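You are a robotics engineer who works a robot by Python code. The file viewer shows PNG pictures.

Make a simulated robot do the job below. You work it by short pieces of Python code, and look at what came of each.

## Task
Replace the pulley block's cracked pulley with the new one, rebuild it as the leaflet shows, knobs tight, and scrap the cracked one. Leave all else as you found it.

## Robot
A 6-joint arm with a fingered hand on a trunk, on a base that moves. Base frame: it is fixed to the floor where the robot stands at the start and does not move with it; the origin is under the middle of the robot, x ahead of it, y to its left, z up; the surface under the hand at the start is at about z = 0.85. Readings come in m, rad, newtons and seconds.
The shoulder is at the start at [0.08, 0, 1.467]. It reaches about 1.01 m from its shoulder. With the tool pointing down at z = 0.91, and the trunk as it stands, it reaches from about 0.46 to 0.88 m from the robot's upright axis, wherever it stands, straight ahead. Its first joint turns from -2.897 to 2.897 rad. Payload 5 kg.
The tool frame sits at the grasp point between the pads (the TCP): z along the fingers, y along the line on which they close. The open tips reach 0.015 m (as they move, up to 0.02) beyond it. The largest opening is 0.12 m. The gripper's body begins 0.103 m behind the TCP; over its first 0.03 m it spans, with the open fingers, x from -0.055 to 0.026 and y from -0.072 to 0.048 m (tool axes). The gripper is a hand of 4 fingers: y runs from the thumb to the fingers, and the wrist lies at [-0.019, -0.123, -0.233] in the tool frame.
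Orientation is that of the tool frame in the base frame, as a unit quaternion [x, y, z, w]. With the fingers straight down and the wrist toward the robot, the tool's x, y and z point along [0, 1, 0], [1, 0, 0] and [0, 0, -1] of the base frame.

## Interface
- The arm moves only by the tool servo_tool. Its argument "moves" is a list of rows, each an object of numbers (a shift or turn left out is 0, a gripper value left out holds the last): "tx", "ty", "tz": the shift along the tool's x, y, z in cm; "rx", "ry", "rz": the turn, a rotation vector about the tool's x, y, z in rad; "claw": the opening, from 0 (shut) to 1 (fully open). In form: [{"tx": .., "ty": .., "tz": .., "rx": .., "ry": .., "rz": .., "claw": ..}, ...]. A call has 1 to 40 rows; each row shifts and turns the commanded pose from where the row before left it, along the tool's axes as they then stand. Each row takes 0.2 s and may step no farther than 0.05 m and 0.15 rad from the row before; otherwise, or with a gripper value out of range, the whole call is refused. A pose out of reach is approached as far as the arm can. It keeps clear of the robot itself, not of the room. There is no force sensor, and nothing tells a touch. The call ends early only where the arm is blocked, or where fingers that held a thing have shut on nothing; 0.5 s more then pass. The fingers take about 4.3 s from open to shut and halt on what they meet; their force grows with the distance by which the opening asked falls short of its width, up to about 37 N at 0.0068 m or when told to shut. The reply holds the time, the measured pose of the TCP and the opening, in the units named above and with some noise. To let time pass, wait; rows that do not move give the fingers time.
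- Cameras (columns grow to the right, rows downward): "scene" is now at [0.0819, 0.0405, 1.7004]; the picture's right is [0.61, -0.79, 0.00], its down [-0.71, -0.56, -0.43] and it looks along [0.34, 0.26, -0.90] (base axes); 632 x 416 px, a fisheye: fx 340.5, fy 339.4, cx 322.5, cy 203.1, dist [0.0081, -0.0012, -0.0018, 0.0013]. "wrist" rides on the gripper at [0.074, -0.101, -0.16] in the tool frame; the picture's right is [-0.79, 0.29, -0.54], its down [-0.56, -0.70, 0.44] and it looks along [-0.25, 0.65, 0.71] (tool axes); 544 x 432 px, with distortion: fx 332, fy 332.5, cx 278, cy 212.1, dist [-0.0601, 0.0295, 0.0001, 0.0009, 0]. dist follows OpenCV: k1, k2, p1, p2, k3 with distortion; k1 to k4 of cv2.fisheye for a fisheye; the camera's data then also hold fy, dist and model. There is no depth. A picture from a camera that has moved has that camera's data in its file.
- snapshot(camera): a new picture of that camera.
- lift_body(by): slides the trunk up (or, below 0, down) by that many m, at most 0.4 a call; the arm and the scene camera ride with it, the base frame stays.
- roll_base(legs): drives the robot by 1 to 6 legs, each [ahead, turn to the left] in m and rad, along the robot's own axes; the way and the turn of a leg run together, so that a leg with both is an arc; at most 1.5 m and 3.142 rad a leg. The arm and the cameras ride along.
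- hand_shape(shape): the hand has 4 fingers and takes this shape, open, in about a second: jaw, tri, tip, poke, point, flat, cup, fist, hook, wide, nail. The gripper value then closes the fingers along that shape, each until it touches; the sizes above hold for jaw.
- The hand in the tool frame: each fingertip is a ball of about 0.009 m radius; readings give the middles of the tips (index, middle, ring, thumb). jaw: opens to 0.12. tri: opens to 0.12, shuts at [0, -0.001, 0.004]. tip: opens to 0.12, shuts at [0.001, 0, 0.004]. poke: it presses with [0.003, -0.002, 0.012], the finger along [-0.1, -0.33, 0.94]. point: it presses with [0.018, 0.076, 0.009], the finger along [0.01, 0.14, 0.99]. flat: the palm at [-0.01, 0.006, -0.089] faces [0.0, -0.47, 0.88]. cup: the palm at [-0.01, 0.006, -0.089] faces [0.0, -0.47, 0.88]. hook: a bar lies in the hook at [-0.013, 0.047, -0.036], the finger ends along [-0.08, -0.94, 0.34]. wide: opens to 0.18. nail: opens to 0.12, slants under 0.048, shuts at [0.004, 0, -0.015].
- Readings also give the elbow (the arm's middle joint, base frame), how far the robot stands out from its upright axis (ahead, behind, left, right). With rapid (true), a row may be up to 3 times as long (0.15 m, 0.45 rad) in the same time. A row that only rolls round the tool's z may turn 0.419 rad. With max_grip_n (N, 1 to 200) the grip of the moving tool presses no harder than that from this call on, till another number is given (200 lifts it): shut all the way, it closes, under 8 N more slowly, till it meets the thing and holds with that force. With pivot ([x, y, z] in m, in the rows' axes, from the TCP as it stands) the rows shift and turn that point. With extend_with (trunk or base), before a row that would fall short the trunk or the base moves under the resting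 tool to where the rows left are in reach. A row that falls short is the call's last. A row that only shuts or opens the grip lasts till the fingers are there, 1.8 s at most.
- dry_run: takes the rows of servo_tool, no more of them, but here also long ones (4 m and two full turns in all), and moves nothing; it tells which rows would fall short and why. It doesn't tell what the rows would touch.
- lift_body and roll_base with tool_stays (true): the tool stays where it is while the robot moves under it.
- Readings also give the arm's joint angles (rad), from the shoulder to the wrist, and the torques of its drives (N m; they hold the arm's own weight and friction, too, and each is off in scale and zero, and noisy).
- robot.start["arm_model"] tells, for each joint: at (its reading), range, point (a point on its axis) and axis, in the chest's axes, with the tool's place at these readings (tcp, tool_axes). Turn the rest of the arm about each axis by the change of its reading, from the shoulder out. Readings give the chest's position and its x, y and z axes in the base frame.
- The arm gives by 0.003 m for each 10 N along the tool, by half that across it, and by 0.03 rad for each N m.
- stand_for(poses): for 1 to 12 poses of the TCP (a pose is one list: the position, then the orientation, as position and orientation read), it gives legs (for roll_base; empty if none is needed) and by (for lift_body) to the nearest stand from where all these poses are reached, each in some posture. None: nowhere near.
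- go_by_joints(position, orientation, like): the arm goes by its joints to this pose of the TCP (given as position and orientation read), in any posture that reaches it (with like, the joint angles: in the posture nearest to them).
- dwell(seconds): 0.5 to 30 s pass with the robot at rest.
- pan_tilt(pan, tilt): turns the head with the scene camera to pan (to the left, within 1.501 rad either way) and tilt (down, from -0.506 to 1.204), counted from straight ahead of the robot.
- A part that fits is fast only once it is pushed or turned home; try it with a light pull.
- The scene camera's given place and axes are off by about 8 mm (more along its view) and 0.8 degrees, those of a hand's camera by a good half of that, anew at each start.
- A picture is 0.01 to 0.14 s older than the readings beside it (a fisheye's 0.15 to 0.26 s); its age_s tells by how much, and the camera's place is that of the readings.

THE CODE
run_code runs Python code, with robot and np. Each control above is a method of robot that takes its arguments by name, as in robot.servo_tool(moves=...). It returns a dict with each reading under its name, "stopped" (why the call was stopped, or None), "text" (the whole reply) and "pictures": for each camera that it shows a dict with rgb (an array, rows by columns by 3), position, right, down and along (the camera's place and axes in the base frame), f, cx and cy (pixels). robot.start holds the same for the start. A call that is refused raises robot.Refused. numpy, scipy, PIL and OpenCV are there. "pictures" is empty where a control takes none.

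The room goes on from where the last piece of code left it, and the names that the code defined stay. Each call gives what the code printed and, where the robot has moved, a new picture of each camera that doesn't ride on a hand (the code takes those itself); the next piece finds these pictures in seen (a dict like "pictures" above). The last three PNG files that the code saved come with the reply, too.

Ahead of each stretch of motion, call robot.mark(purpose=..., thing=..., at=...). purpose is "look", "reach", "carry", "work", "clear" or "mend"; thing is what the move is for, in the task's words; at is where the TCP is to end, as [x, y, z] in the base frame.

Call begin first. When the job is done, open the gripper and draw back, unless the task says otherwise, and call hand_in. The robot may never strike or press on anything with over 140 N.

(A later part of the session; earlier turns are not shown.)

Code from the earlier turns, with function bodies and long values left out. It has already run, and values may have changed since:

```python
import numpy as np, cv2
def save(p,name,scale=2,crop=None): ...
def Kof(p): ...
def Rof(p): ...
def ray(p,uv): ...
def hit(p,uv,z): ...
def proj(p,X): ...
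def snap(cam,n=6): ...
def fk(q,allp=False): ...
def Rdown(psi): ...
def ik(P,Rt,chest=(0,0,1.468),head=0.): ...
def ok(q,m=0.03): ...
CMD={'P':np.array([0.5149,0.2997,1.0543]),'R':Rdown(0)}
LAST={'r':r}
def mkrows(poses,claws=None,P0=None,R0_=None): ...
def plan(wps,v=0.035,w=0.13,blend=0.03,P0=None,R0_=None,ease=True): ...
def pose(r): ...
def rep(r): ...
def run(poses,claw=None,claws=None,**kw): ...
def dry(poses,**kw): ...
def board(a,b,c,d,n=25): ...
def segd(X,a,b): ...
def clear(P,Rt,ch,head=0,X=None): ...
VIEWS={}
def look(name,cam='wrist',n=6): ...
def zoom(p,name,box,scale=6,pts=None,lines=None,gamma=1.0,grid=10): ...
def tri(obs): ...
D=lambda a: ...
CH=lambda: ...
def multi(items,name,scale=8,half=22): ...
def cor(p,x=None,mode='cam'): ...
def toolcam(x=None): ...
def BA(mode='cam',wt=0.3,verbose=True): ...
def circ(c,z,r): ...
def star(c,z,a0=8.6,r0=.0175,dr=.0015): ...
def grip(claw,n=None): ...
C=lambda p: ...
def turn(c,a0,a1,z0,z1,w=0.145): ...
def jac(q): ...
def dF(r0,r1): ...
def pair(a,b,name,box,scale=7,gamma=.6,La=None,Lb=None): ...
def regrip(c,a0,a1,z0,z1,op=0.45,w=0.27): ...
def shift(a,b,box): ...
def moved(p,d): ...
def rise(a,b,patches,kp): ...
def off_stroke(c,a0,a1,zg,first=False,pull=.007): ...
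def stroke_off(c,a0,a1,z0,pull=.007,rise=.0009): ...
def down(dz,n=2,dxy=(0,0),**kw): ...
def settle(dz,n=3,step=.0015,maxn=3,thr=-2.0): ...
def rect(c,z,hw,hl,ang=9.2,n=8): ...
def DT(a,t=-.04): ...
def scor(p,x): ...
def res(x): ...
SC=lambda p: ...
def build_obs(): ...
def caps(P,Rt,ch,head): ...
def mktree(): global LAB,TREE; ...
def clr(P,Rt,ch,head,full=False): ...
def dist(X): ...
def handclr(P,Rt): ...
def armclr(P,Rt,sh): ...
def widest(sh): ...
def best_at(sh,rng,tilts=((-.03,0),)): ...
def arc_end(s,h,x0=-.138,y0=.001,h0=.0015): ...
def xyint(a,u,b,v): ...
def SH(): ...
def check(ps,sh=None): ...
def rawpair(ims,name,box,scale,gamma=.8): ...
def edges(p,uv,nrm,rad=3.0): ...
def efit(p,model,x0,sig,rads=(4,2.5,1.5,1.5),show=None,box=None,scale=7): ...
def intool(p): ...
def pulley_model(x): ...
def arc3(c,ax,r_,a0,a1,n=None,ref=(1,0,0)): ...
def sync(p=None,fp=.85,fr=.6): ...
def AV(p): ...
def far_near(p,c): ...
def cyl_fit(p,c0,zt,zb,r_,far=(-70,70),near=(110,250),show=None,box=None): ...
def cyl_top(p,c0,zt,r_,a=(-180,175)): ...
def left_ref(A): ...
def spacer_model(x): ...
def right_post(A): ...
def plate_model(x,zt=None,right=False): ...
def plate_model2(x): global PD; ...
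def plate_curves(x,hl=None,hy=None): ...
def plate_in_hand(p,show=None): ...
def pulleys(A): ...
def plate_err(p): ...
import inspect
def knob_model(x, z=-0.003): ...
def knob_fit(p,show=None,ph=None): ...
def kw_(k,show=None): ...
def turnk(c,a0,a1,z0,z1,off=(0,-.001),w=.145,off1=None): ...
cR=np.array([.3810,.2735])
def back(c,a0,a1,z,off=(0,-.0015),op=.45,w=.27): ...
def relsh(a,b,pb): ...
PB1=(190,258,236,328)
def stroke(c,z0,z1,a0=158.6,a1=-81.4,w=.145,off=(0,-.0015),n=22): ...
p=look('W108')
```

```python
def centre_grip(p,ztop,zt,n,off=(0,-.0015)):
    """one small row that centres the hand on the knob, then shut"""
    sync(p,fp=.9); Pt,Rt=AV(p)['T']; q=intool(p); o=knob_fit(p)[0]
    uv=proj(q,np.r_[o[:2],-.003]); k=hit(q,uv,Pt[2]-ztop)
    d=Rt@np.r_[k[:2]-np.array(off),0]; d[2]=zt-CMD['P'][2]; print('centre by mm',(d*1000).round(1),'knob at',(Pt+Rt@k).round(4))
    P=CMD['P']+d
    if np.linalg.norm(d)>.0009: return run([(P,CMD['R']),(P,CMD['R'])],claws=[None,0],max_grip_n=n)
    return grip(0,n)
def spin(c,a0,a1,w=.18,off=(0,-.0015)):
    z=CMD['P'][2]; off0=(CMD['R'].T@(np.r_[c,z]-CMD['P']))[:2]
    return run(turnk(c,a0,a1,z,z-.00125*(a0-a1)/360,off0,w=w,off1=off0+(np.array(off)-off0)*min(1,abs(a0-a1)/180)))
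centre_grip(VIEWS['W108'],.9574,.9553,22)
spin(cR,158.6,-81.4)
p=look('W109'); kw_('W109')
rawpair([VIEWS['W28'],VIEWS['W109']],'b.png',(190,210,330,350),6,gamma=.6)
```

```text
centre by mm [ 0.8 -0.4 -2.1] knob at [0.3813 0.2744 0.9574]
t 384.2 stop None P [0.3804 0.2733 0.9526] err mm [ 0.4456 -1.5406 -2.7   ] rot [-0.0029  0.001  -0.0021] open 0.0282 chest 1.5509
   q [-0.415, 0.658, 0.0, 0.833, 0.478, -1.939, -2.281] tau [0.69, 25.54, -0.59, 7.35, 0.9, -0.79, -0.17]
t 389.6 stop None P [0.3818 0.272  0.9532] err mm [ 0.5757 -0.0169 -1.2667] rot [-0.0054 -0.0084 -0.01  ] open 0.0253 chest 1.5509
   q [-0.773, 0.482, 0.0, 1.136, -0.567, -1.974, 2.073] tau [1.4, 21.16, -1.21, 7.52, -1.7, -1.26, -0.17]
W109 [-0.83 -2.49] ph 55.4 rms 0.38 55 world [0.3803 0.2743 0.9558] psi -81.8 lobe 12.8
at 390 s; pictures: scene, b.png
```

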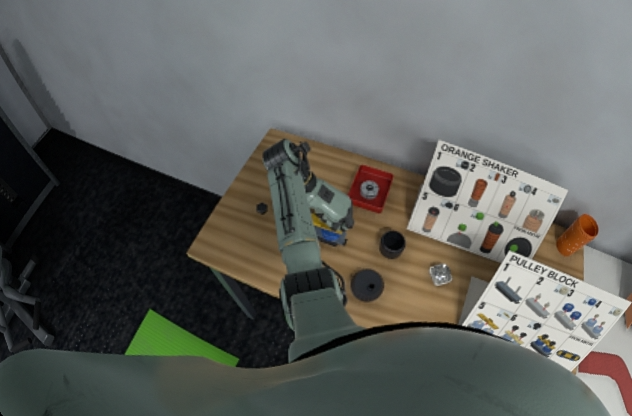

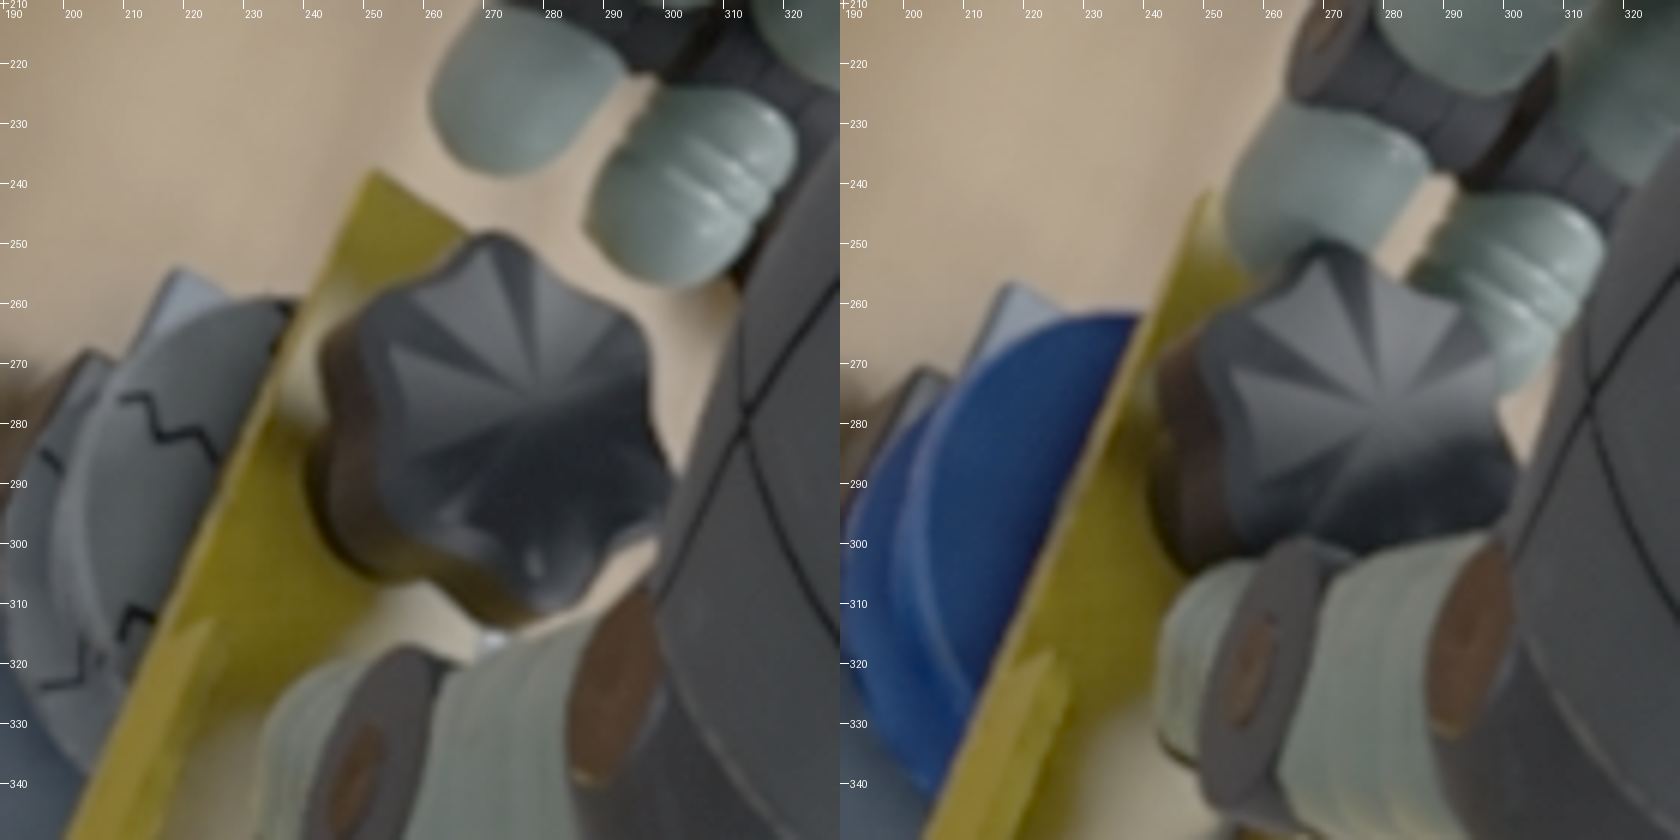

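```python
print(AV(VIEWS['W109'])['T'][0],CMD['P'])
CMD['P']=CMD['P']+np.array([0,0,-.0015])
r=back(cR,-81.4,158.6,.9546)
p=look('W110'); kw_('W110'); print(AV(p)['T'][0],CMD['P']); relsh('W100','W110',PB1)
PB2=(205,235,238,300)
for k in ['W103','W105','W107','W109']: relsh('W101',k,PB2)
rawpair([VIEWS['W108'],p],'a.png',(190,210,330,350),6,gamma=.6)
```

```text
[0.3814 0.2719 0.9528] [0.3812 0.272  0.9545]
t 394.9 stop None P [0.3805 0.2729 0.9561] err mm [ 0.8966 -1.1473  1.5   ] rot [-0.0033 -0.0023 -0.0035] open 0.0548 chest 1.5511
   q [-0.415, 0.649, 0.0, 0.855, 0.475, -1.948, -2.271] tau [0.0, 24.55, -0.76, 7.28, 0.93, -0.88, -0.14]
W110 [-0.46 -3.36] ph 56.1 rms 0.28 64 world [0.3828 0.2717 0.9587] psi 158.5 lobe 12.3
[0.3795 0.2725 0.9557] [0.3796 0.274  0.9546]
W100 W110 knob [-0.69  0.94] plate [ 2.95 -1.86] sunk mm 4.58
W101 W103 knob [-1.18 -3.08] plate [-0.23 -3.06] sunk mm 0.89
W101 W105 knob [-2.07 -0.8 ] plate [-0.32 -1.3 ] sunk mm 1.7
W101 W107 knob [0.79 0.16] plate [ 2.61 -1.36] sunk mm 2.46
W101 W109 knob [ 0.57 -0.5 ] plate [ 2.36 -1.83] sunk mm 2.35
at 395 s; pictures: scene, a.png
```

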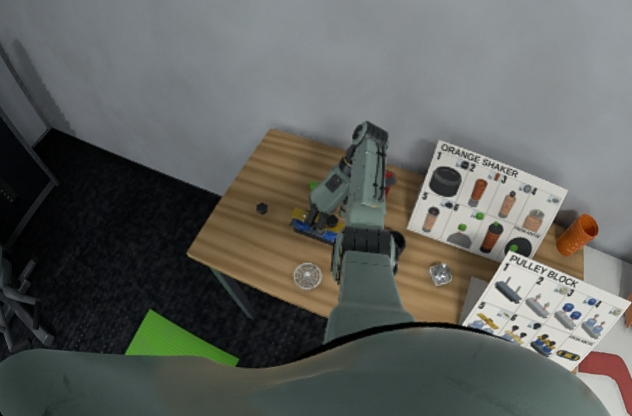

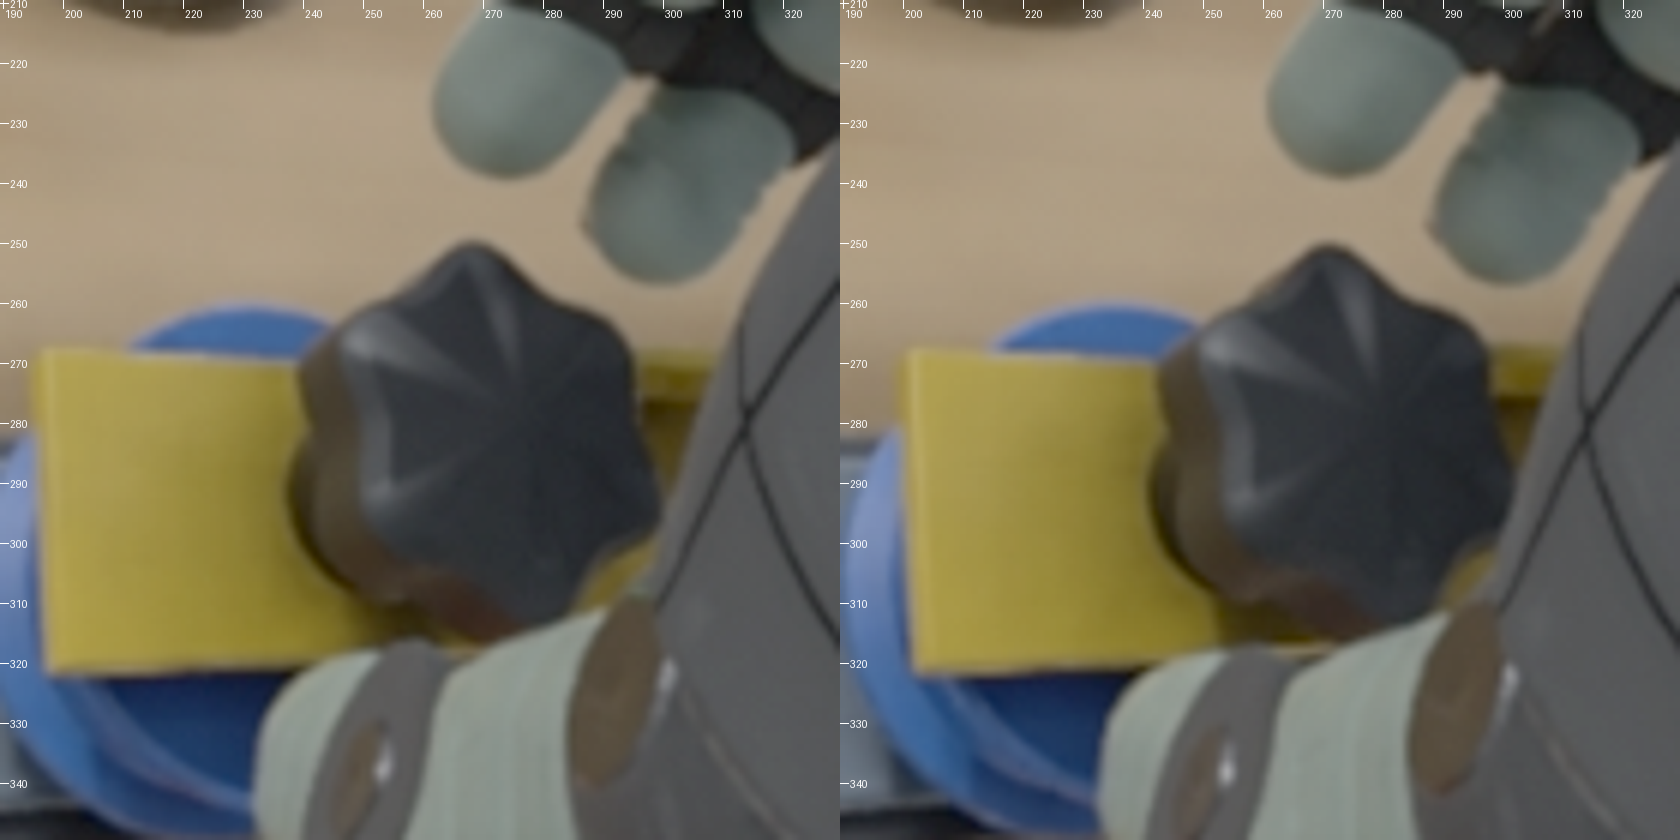

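```python
rg=grip(0,200)
p=look('W111'); ph0=np.degrees(kw_('W111')[0][2])%60
def part(c,a0,a1,name,w=.12):
    r=spin(c,a0,a1,w=w); p=look(name); ph=np.degrees(kw_(name)[0][2])%60
    lag=(ph0-ph+30)%60-30; print('   lag',round(lag,1)); return lag,r
psi=158.6
for i,a in enumerate([60,-10,-50]):
    lag,r=part(cR,psi,a,'W112_%d'%i); psi=a
    if abs(lag)>3.5 or r['stopped']: break
rawpair([VIEWS['W111'],VIEWS['W112_%d'%i]],'a.png',(190,210,330,350),6,gamma=.6)
```

```text
t 396.9 stop None P [0.3806 0.2734 0.9558] err mm [ 0.9966 -0.6473  1.2   ] rot [-0.0061 -0.0017 -0.0052] open 0.027 chest 1.5511
   q [-0.417, 0.651, 0.0, 0.852, 0.475, -1.946, -2.269] tau [-0.31, 25.46, -0.29, 8.1, 1.2, -0.37, -0.26]
   tips [[0.0113, 0.0198, 0.0053], [-0.0112, 0.0219, 0.0041], [-0.033, -0.0083, -0.0715], [0.0003, -0.0268, 0.0028]]
W111 [-0.52 -3.34] ph 56.1 rms 0.24 64 world [0.3827 0.2719 0.9587] psi 158.4 lobe 12.3
t 400.4 stop None P [0.3811 0.2754 0.9547] err mm [-0.65    0.601   0.4424] rot [ 0.      0.     -0.0022] open 0.0238 chest 1.551
   q [-0.384, 0.124, 0.0, 1.669, 0.396, -1.278, -0.675] tau [1.52, 19.13, -0.52, 12.54, 0.56, 2.66, -0.3]
W112_0 [ 0.47 -3.7 ] ph 55.8 rms 0.32 65 world [0.3786 0.2718 0.9582] psi 59.9 lobe 34.1
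   lag 0.4
t 403.2 stop None P [0.3829 0.2749 0.9552] err mm [0.4228 1.6605 1.1854] rot [ 0.0034 -0.0102 -0.004 ] open 0.0234 chest 1.551
   q [-0.719, 0.105, 0.0, 1.688, -0.504, -1.37, 0.89] tau [2.72, 16.87, -0.76, 11.27, -2.98, 1.0, -0.27]
W112_1 [ 0.31 -4.22] ph 57.7 rms 0.32 64 world [0.3786 0.2762 0.9582] psi -10.1 lobe 22.2
   lag -1.5
t 404.8 stop None P [0.3839 0.274  0.9548] err mm [1.9358 1.6491 0.9243] rot [-0.001  -0.0089 -0.0002] open 0.0234 chest 1.5518
   q [-0.798, 0.297, 0.0, 1.431, -0.66, -1.749, 1.559] tau [1.84, 18.68, -0.44, 8.65, -2.31, -0.53, -0.22]
W112_2 [-0.35 -4.09] ph 55.8 rms 0.26 63 world [0.3802 0.2767 0.9577] psi -50.0 lobe 44.1
   lag 0.3
at 405 s; pictures: scene, a.png
```

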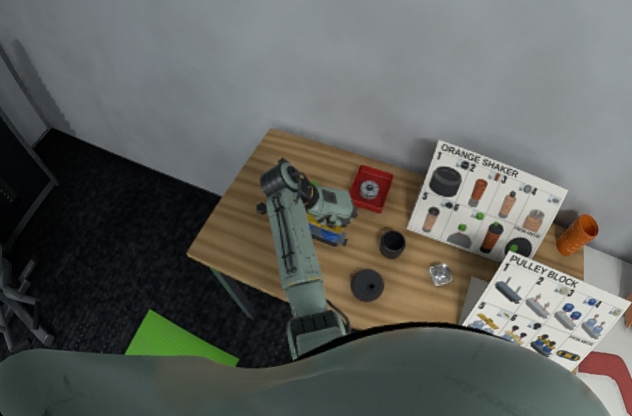

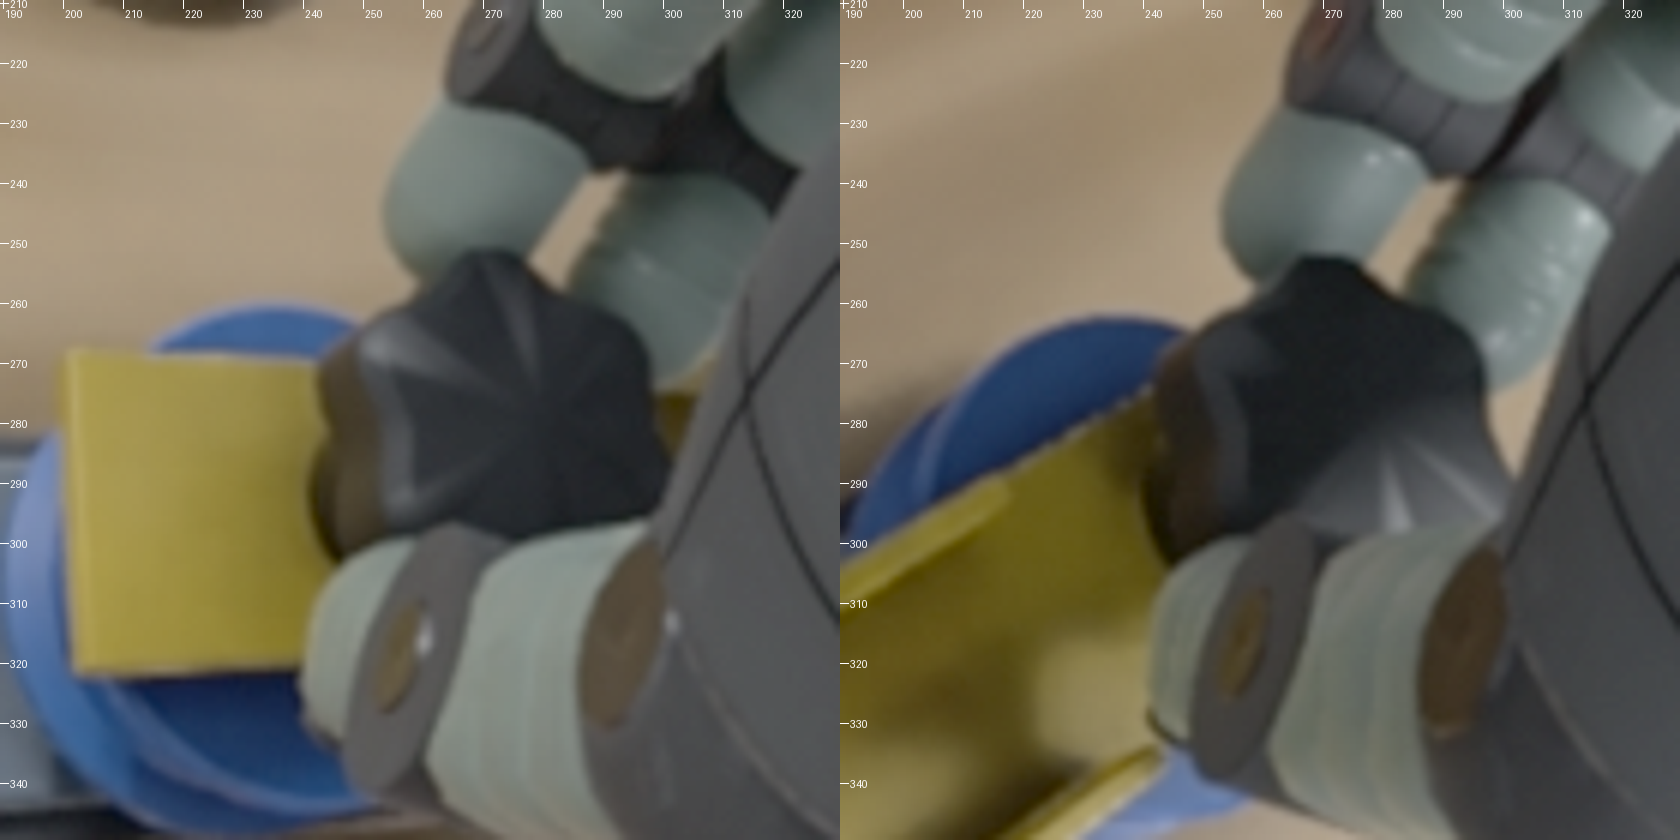

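```python
lag,r=part(cR,-50,-81.4,'W113',w=.1)
rawpair([VIEWS['W28'],VIEWS['W113']],'a.png',(190,210,330,350),6,gamma=.6)
relsh('W101','W113',PB2)
```

```text
t 406.5 stop None P [0.3851 0.2734 0.9541] err mm [3.8757 1.3831 0.3333] rot [ 0.0027 -0.0098  0.0061] open 0.0236 chest 1.5513
   q [-0.771, 0.478, 0.0, 1.152, -0.567, -1.967, 2.058] tau [2.0, 19.67, -0.83, 6.96, -1.98, -2.24, -0.08]
W113 [-2.7  -3.38] ph 47.0 rms 0.37 55 world [0.3818 0.2762 0.9574] psi -81.2 lobe 21.8
   lag 9.2
W101 W113 knob [2.67 2.41] plate [ 5.82 -1.07] sunk mm 4.7
at 406 s; pictures: scene, a.png
```

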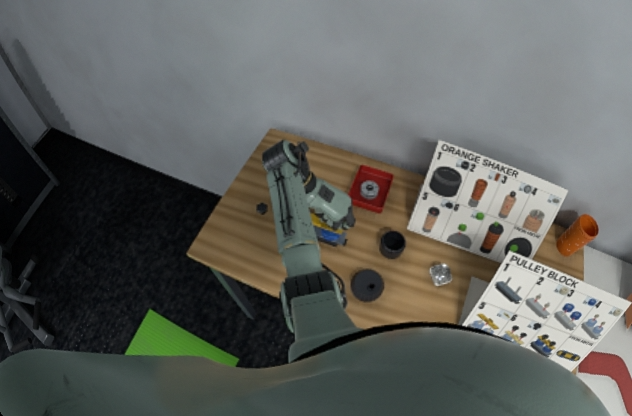

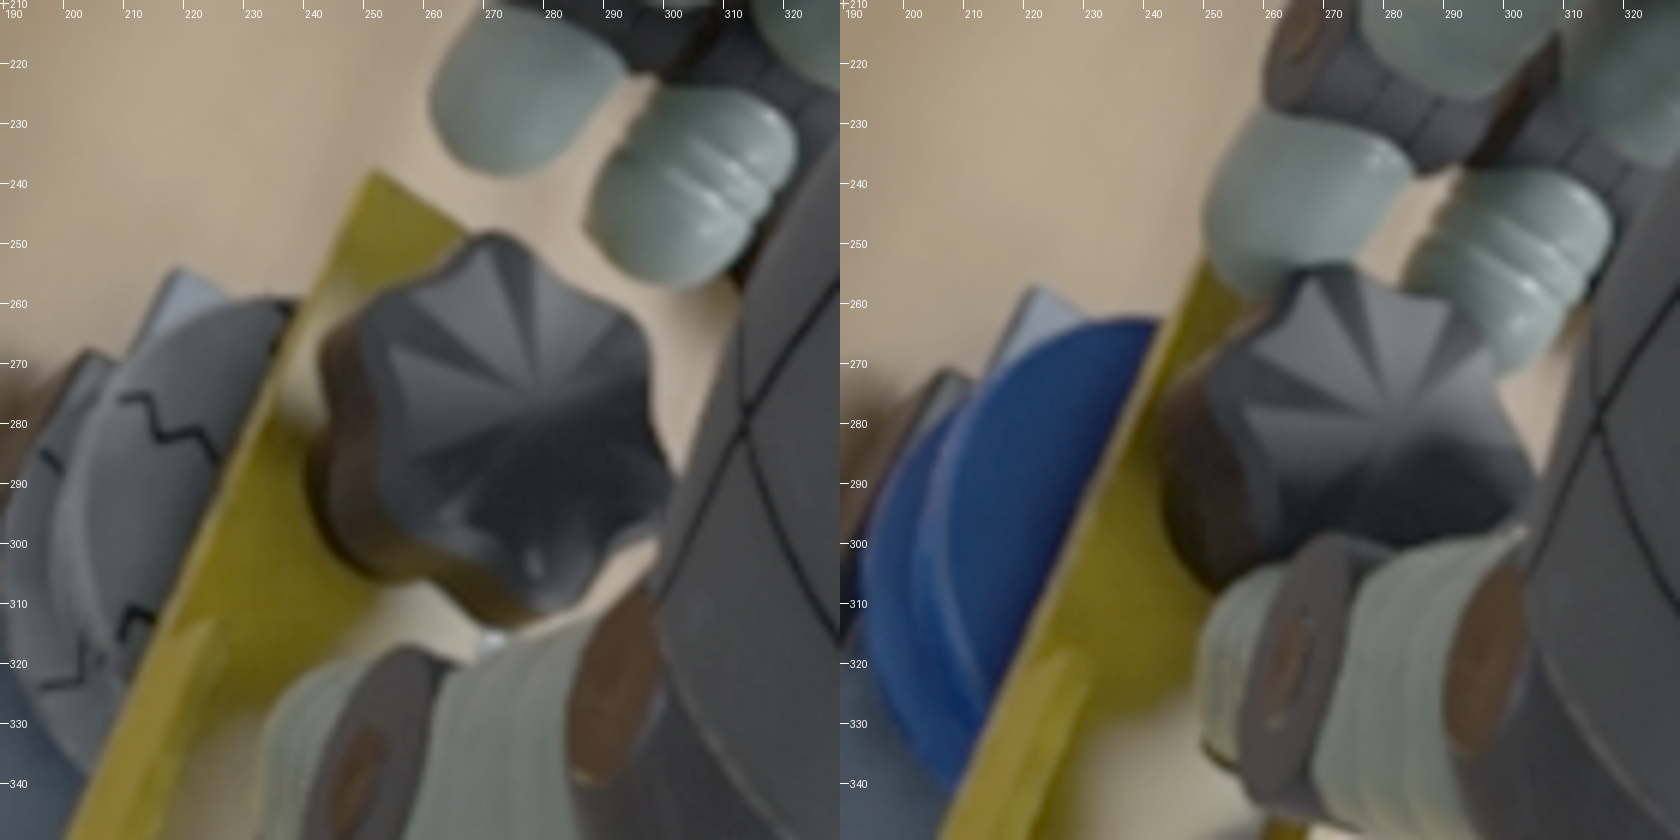

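```python
for a in (-85,-90,-95,-100):
    ps=turnk(cR,-81.4,a,CMD['P'][2],CMD['P'][2],(0,-.0015),w=.06)
    print(a,robot.dry_run(moves=mkrows(ps,[None]*len(ps)))['text'][:330])
print(LAST['r']['text'])
print([ (j['range']) for j in robot.start['arm_model']['joints']] if 'joints' in robot.start['arm_model'] else robot.start['arm_model'])
```

```text
-85 every row is in reach
fingertips at the last pose, as now bent (base frame): [[0.397, 0.254, 0.952], [0.373, 0.247, 0.952], [0.349, 0.272, 1.033], [0.375, 0.295, 0.952]]
-90 every row is in reach
fingertips at the last pose, as now bent (base frame): [[0.395, 0.253, 0.952], [0.371, 0.248, 0.952], [0.349, 0.275, 1.033], [0.377, 0.296, 0.953]]
-95 would fall short: row 4 (row 4: joint 5 at its end (1 is at the shoulder); short by 0.002 m and 0.052 rad; no clear posture reaches the last pose from here; it does with the tool turned by [0.262, -0.017, 0.0] rad about the base axes; with extend_with the robot looks for a place from which the rows are in reach)
fingertips at th
-100 every row is in reach
fingertips at the last pose, as now bent (base frame): [[0.391, 0.251, 0.952], [0.367, 0.25, 0.952], [0.35, 0.281, 1.033], [0.381, 0.296, 0.953]]
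clock: 406.5
position: [0.3851, 0.2734, 0.9541]
orientation: [0.997, 0.078, 0.005, -0.001]
opening: 0.0236
shape: tri
fingertips: [[0.013, 0.0186, 0.0045], [-0.0112, 0.0232, 0.0039], [-0.033, -0.0037, -0.0778], [-0.0052, -0.0249, 0.0034]]
joint angles: [-0.771, 0.478, 0.0, 1.152, -0.567, -1.967, 2.058]
joint torques: [2.0, 19.67, -0.83, 6.96, -1.98, -2.24, -0.08]
elbow: [0.0985, 0.1519, 1.2058]
joints allow a turn about the tool's z of: [0.0, -4.887]
trunk travel left (down, up): [-0.83, 0.01]
robot x, y, heading: [-0.1406, -0.0011, -0.003]
stands out: [0.595, 0.296, 0.46, 0.338]
chest position: [-0.14, 0.0005, 1.5513]
chest axes: [[1.0, -0.0009, -0.001], [0.0009, 1.0, -0.0009], [0.001, 0.0009, 1.0]]
head pan, tilt: [0.552, 1.002]
{'at': [-0.73199, 0.26337, 0.0, 2.0539, -0.42394, -1.78617, 0.52622], 'range': [[-2.86234, 2.86234], [-1.15192, 2.16421], [0.0, 0.0], [0.03491, 2.56563], [-2.86234, 2.86234], [-2.00713, 2.00713], [-3.00197, 3.00197]], 'point': [[0.0799, -0.0001, 0.1051], [0.0799, -0.0001, 0.0001], [0.1036, 0.0211, -0.1178], [0.1866, 0.0957, -0.3829], [0.2655, 0.1666, -0.3375], [0.3917, 0.28, -0.1805], [0.4338, 0.2801, -0.2364]], 'axis': [[0.0001, 0.0001, -1.0], [0.6684, -0.7438, 0.0], [0.0, 0.0, 0.0], [0.6684, -0.7438, 0.0], [0.546, 0.4906, 0.6791], [0.4014, -0.8647, 0.3019], [0.6017, 0.0004, -0.7987]], 'slides': [False, False, False, False, False, False, False], 'tcp': [0.5146, 0.2996, -0.4135], 'tool_axes': [[-0.0003, 1.0, 0.0003], [1.0, 0.0003, -0.0001], [-0.0001, 0.0003, -1.0]]}
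at 406 s; pictures: scene
```

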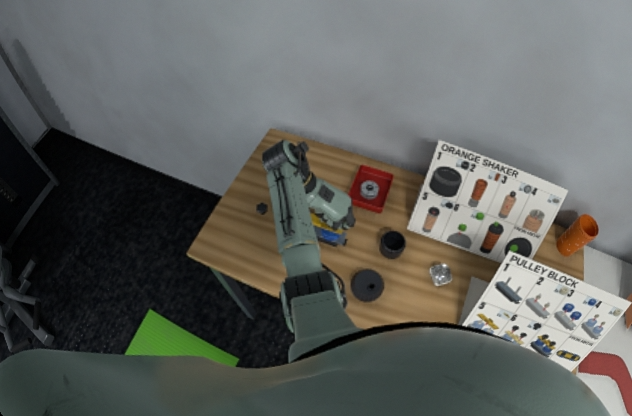

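```python
CMD['P']=CMD['P']+np.array([.0008,.0005,.0005])
r=back(cR,-81.4,-28,.9540)
p=look('W114'); kw_('W114','b.png'); print(AV(p)['T'][0],CMD['P'])
zoom(p,'a.png',(170,210,330,370),6,gamma=.6)
```

```text
t 409.2 stop None P [0.3823 0.2706 0.9572] err mm [-0.0244 -2.1958  3.2   ] rot [-0.0062 -0.0014  0.0001] open 0.0547 chest 1.5521
   q [-0.77, 0.183, 0.0, 1.593, -0.614, -1.555, 1.196] tau [0.43, 15.42, -0.46, 9.03, -1.28, 0.79, -0.17]
W114 [ 3.61 -5.56] ph 40.1 rms 0.14 70 world [0.379  0.2771 0.9591] psi -28.0 lobe 21.8
[0.3822 0.2713 0.9561] [0.3823 0.2728 0.954 ]
at 409 s; pictures: scene, b.png, a.png
```

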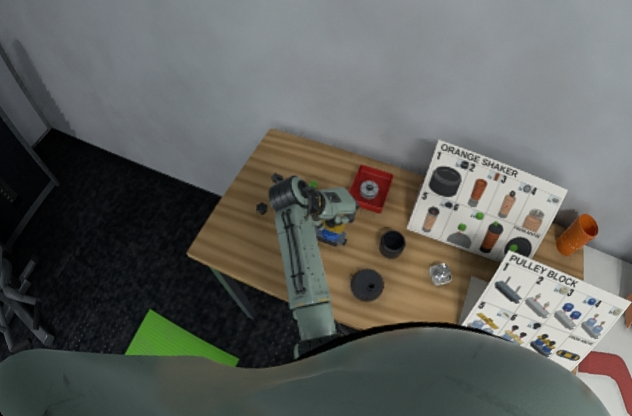

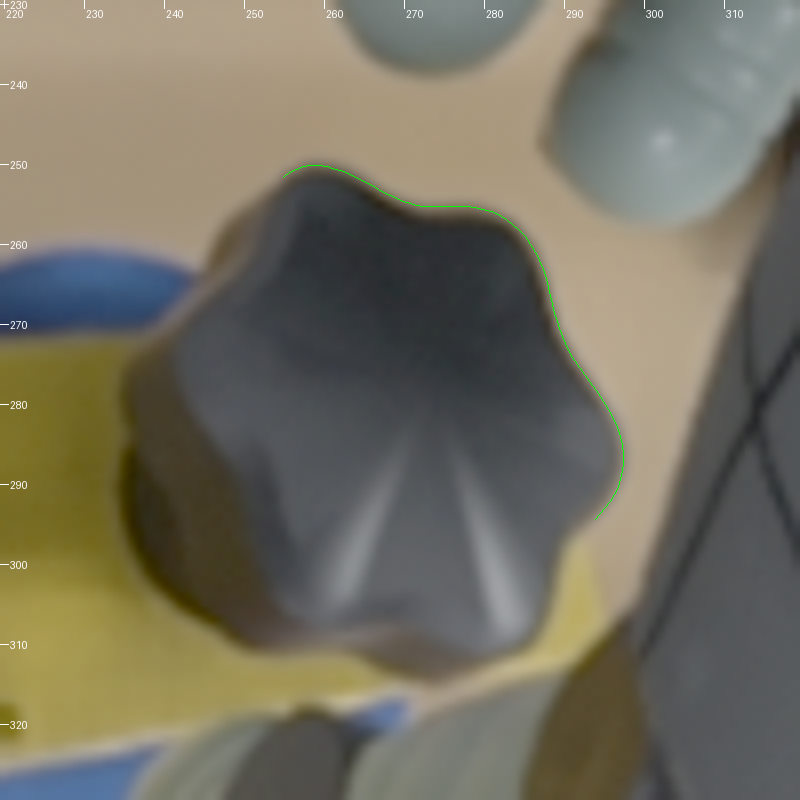

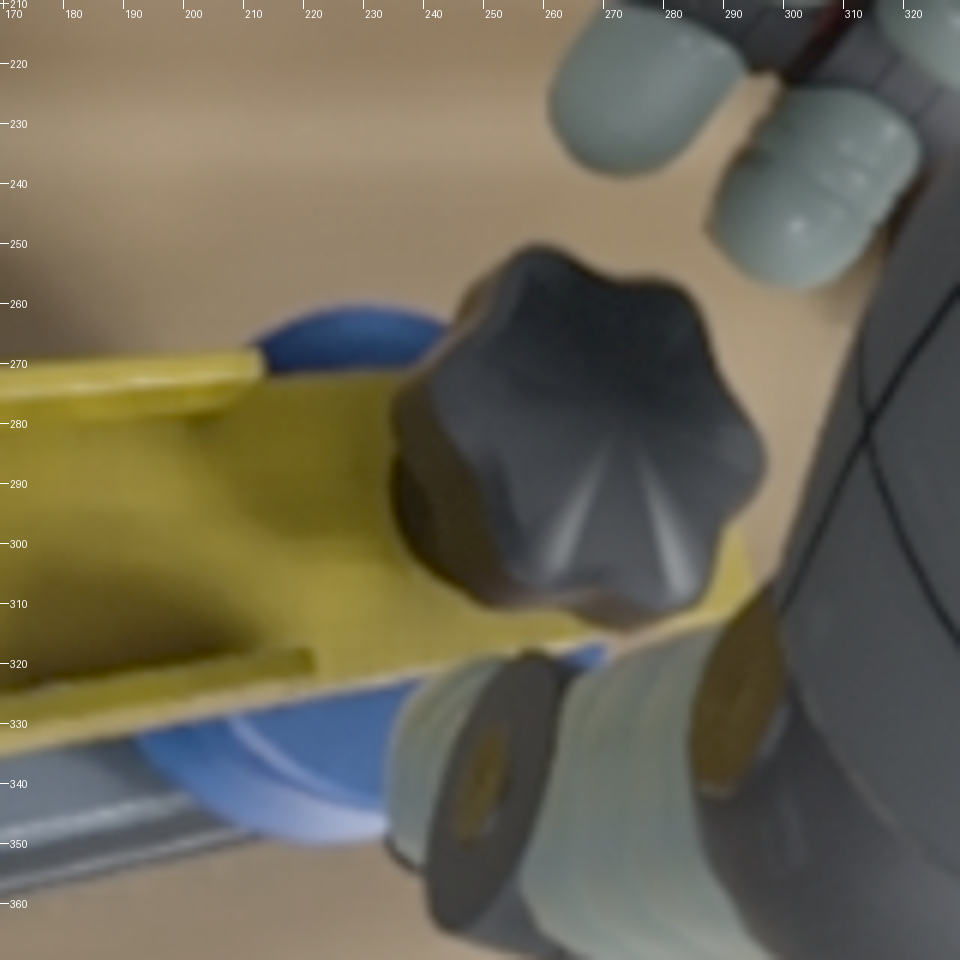

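```python
rg=centre_grip(VIEWS['W114'],.9555,.9538,200,off=(0,-.002))
p=look('W115'); ph0=np.degrees(kw_('W115')[0][2])%60
cR2=(CMD['P']+CMD['R']@np.array([0,-.002,0]))[:2]
lag,r=part(cR2,-28,-45,'W116',w=.05); print(dF(rg,r),r['fingertips'])
rawpair([VIEWS['W115'],VIEWS['W116']],'a.png',(190,210,330,350),6,gamma=.6)
```

```text
centre by mm [-0.2  2.4 -2.1] knob at [0.3802 0.2746 0.9555]
t 411.2 stop None P [0.3815 0.2726 0.9536] err mm [-0.5034 -1.2511 -0.2   ] rot [ 0.0001 -0.0017 -0.0021] open 0.027 chest 1.5521
   q [-0.773, 0.185, 0.0, 1.581, -0.616, -1.55, 1.21] tau [0.5, 16.62, -0.49, 9.08, -1.22, 0.65, -0.23]
W115 [ 0.7 -1.6] ph 40.0 rms 0.32 65 world [0.3802 0.2742 0.9561] psi -28.1 lobe 21.8
t 413.0 stop None P [0.3825 0.275  0.9534] err mm [ 0.8812  1.5899 -0.341 ] rot [-0.0003 -0.0045  0.005 ] open 0.0235 chest 1.5519
   q [-0.796, 0.269, 0.0, 1.464, -0.654, -1.7, 1.478] tau [1.69, 16.14, -0.63, 7.54, -1.51, -0.57, -0.05]
W116 [-1.11 -1.01] ph 27.2 rms 0.17 70 world [0.3806 0.2747 0.9559] psi -44.8 lobe 18.0
   lag 12.8
[-2.18 -2.76  0.66 -0.43] [[0.013, 0.0178, 0.0049], [-0.0112, 0.0208, 0.0042], [-0.0331, -0.0046, -0.0776], [-0.0044, -0.0264, 0.0029]]
at 413 s; pictures: scene, a.png
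```

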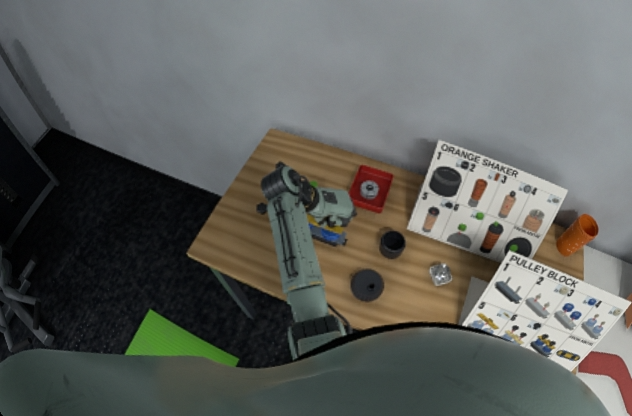

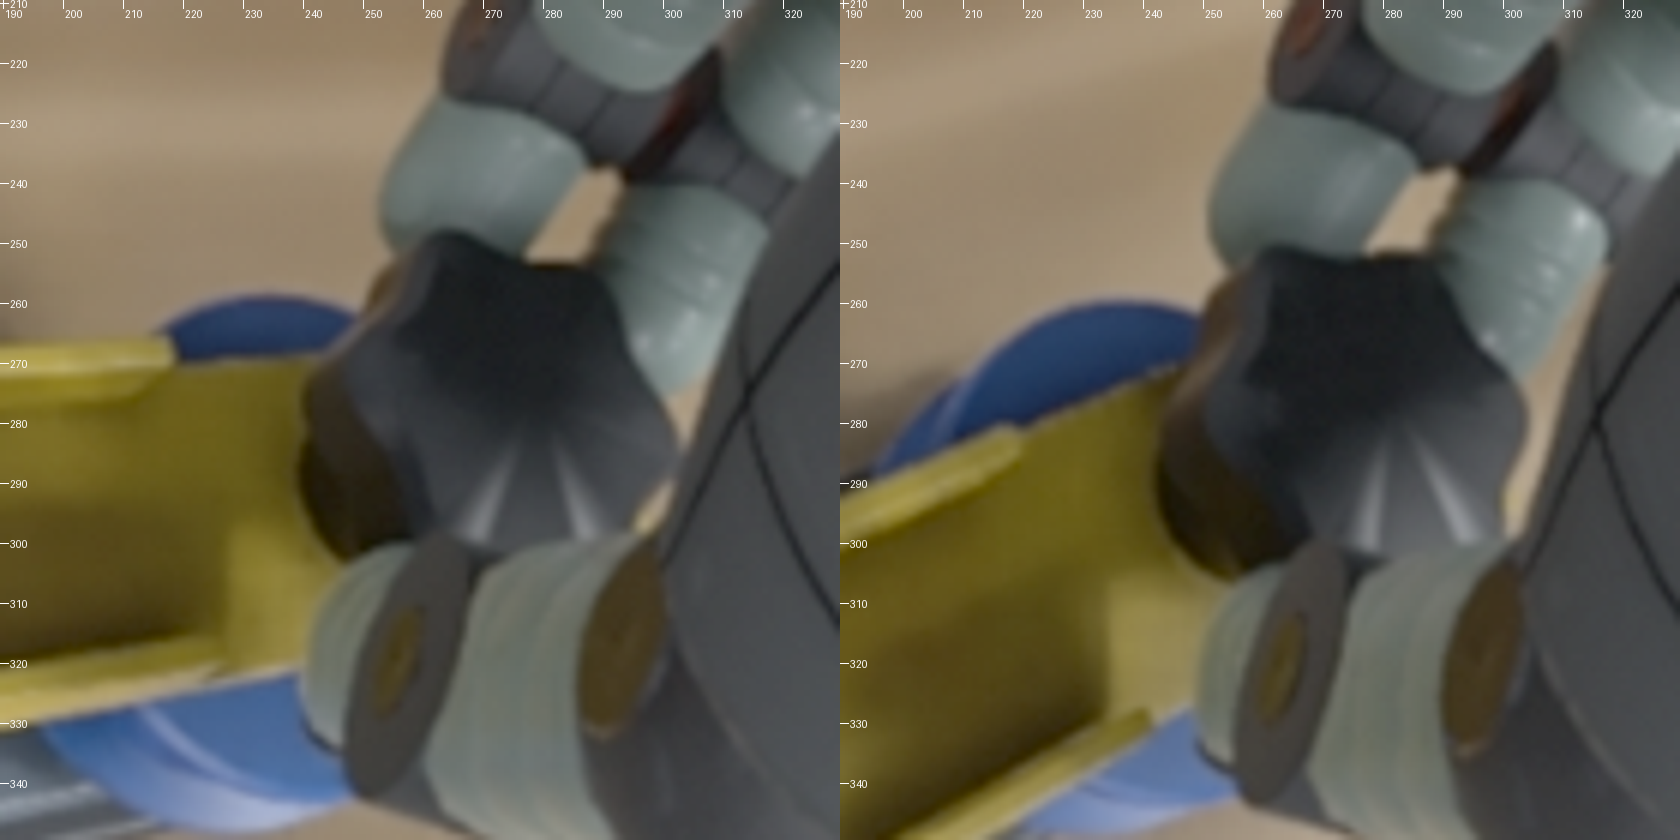

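```python
lag,r=part(cR2,-45,-59,'W117',w=.05); print(dF(rg,r),r['fingertips'])
rawpair([VIEWS['W116'],VIEWS['W117']],'a.png',(190,210,330,350),6,gamma=.6)
```

```text
t 414.5 stop None P [0.3826 0.2754 0.9532] err mm [ 1.3744  2.2528 -0.4924] rot [ 0.0021 -0.0077  0.0265] open 0.023 chest 1.5499
   q [-0.799, 0.34, 0.0, 1.361, -0.651, -1.808, 1.682] tau [1.67, 16.83, -0.72, 6.96, -1.87, -2.08, 0.3]
W117 [-1.9  -0.89] ph 22.5 rms 0.19 70 world [0.3809 0.2753 0.9554] psi -58.0 lobe 9.5
   lag 17.5
[-6.36 -4.53  5.29 -1.03] [[0.0122, 0.0186, 0.0041], [-0.0129, 0.0212, 0.0039], [-0.0331, -0.0046, -0.0776], [-0.005, -0.025, 0.0034]]
at 414 s; pictures: scene, a.png
```

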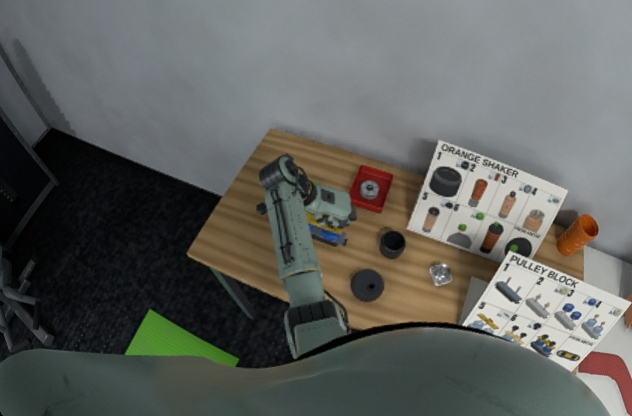

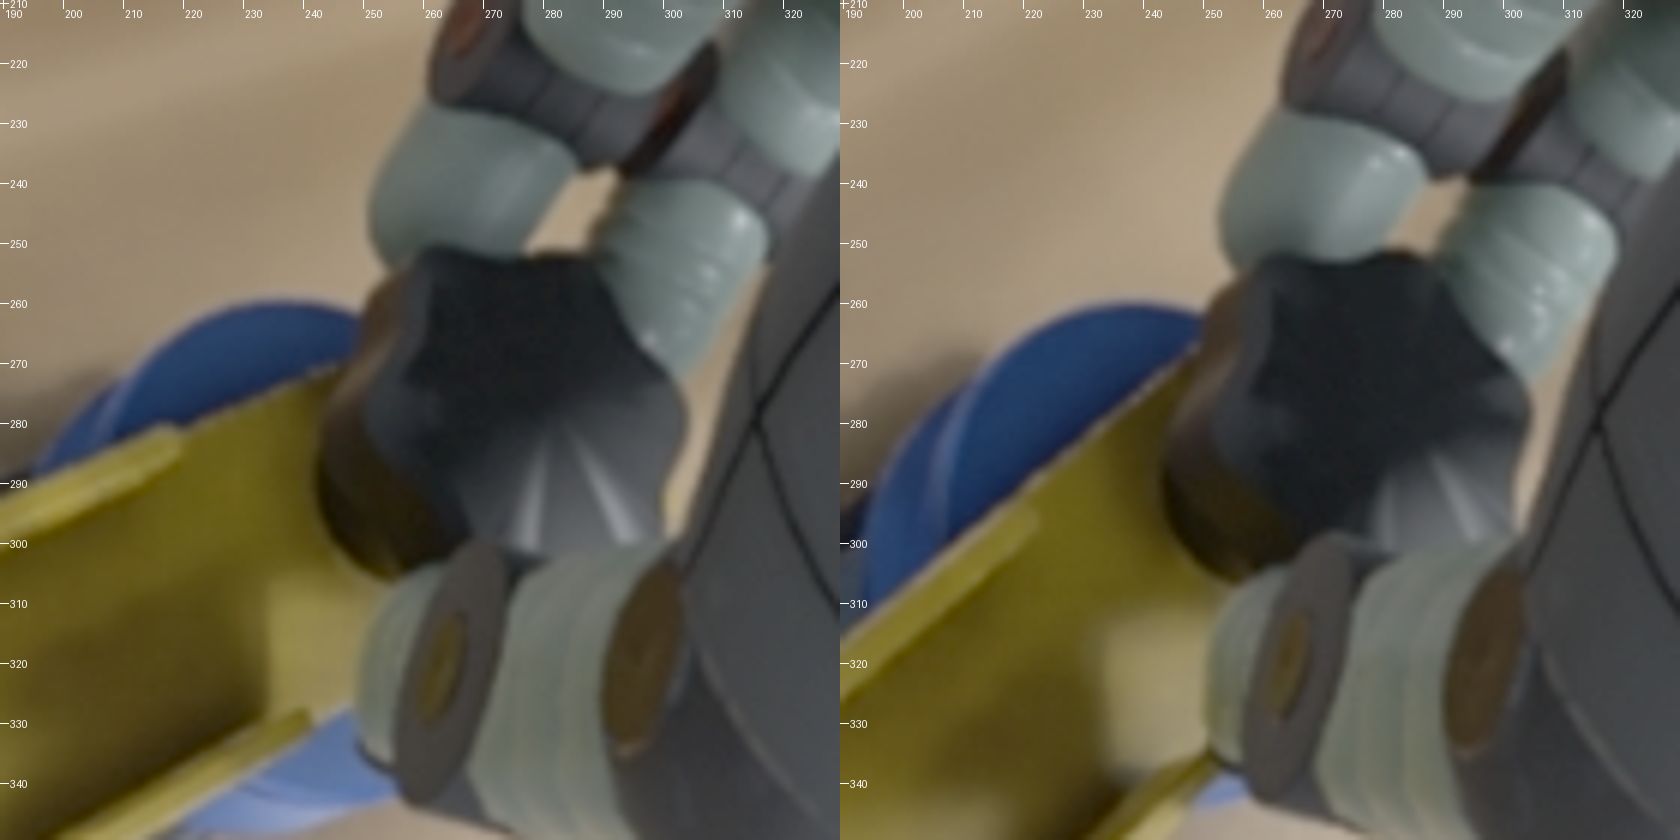

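```python
robot.mark(purpose="clear",thing="right knob",at=[0.381,0.274,0.985])
r=grip(.45)
p=look('W118'); kw_('W118','b.png'); sync(p,fp=.7)
robot.mark(purpose="reach",thing="left knob",at=[0.345,0.505,0.875])
kw_('W25'); kw_('W24')
P=CMD['P'].copy()
ps=plan([((P[0],P[1],.987),D(-56)),((0.345,0.505,.975),D(52)),((0.345,0.505,.895),D(60))],v=[.02,.035,.025],w=.14,blend=.03)
print(robot.dry_run(moves=mkrows(ps,[None]*len(ps)))['text']); print(np.array([a for a,b in ps]))
```

```text
t 416.0 stop None P [0.3819 0.2739 0.9534] err mm [ 0.6744  0.7528 -0.2924] rot [-0.0019 -0.0005 -0.0007] open 0.0555 chest 1.5518
   q [-0.796, 0.351, 0.0, 1.347, -0.648, -1.826, 1.698] tau [0.64, 19.22, -0.58, 8.15, -1.28, -0.01, -0.19]
   tips [[0.0112, 0.0358, 0.0045], [-0.012, 0.0356, 0.0048], [-0.0332, -0.0086, -0.0654], [-0.0012, -0.0388, 0.0031]]
W118 [ 0.78 -1.97] ph 21.4 rms 0.17 70 world [0.3814 0.2751 0.9564] psi -59.0 lobe 9.6
W25 [-0.45  1.08] ph 55.2 rms 0.41 61 world [0.3454 0.5054 0.8749] psi 60.0 lobe 34.9
W24 [ 0.45 -0.52] ph 56.1 rms 0.28 65 world [0.3443 0.506  0.8773] psi 60.0 lobe 34.0
every row is in reach
fingertips at the last pose, as now bent (base frame): [[0.355, 0.542, 0.891], [0.375, 0.53, 0.89], [0.37, 0.482, 0.961], [0.328, 0.472, 0.892]]
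[[0.3816 0.273  0.9632]
 [0.381  0.2766 0.9804]
 [0.3792 0.2881 0.985 ]
 [0.3769 0.3024 0.9855]
 [0.3743 0.319  0.9846]
 [0.3717 0.3356 0.9838]
 [0.3691 0.3523 0.9829]
 [0.3665 0.3689 0.982 ]
 [0.3638 0.3855 0.9812]
 [0.3612 0.4021 0.9803]
 [0.3586 0.4188 0.9795]
 [0.356  0.4354 0.9786]
 [0.3533 0.452  0.9777]
 [0.3507 0.4687 0.9769]
 [0.3482 0.4845 0.9752]
 [0.3464 0.496  0.9694]
 [0.3451 0.5041 0.9545]
 [0.345  0.505  0.9312]
 [0.345  0.505  0.9071]
 [0.345  0.505  0.895 ]]
at 416 s; pictures: scene, b.png
```

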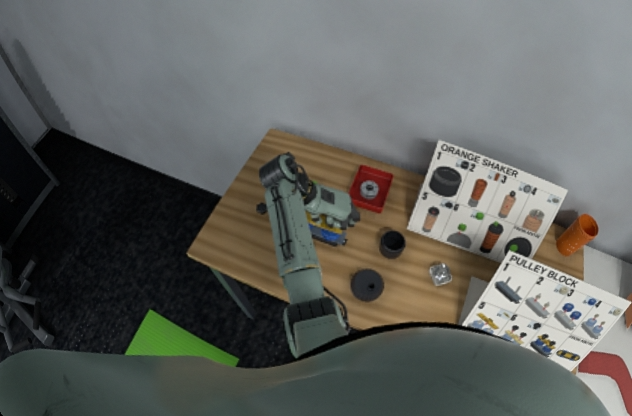

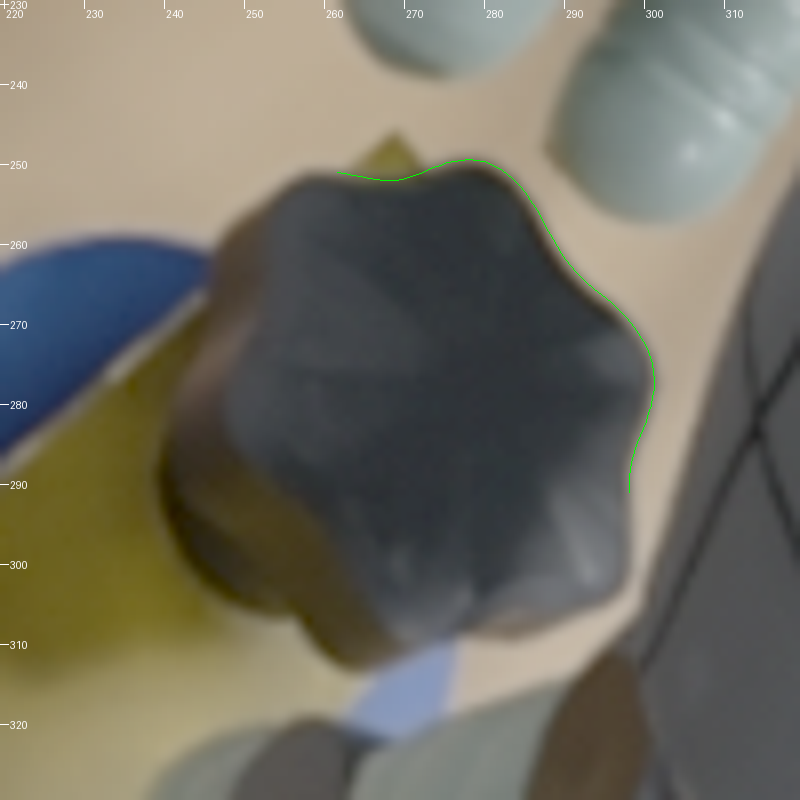

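```python
r=run(ps)
p=look('W119'); A=AV(p); print(A['T'][0],CMD['P'])
zoom(A,'a.png',(210,220,330,350),7,lines=[star((.3452,.5054),.8778,34.9)],gamma=.5)
s=look('S119','scene'); zoom(s,'c.png',(280,180,380,270),9,gamma=.8)
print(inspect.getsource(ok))
for z in (.954,.959,.965,.97,.987):
    print(z,[a for a in range(-110,190,2) if ok(np.array([.368,.356,z]),D(a),CH())][::1][0],[a for a in range(-110,190,2) if ok(np.array([.368,.356,z]),D(a),CH())][-1])
```

```text
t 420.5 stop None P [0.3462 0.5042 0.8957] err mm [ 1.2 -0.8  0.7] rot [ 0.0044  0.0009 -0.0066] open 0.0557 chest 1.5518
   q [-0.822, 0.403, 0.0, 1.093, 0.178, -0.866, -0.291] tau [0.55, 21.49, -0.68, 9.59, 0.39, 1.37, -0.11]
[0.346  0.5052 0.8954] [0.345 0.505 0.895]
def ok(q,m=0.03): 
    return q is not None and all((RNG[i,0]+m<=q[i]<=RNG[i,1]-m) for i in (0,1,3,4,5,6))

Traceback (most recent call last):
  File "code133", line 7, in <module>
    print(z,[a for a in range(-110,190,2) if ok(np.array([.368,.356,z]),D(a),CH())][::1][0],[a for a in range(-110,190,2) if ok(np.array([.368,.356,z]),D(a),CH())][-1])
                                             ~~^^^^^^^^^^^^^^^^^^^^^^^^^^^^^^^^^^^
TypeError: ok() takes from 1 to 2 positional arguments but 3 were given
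at 420 s; pictures: scene, a.png, c.png
```

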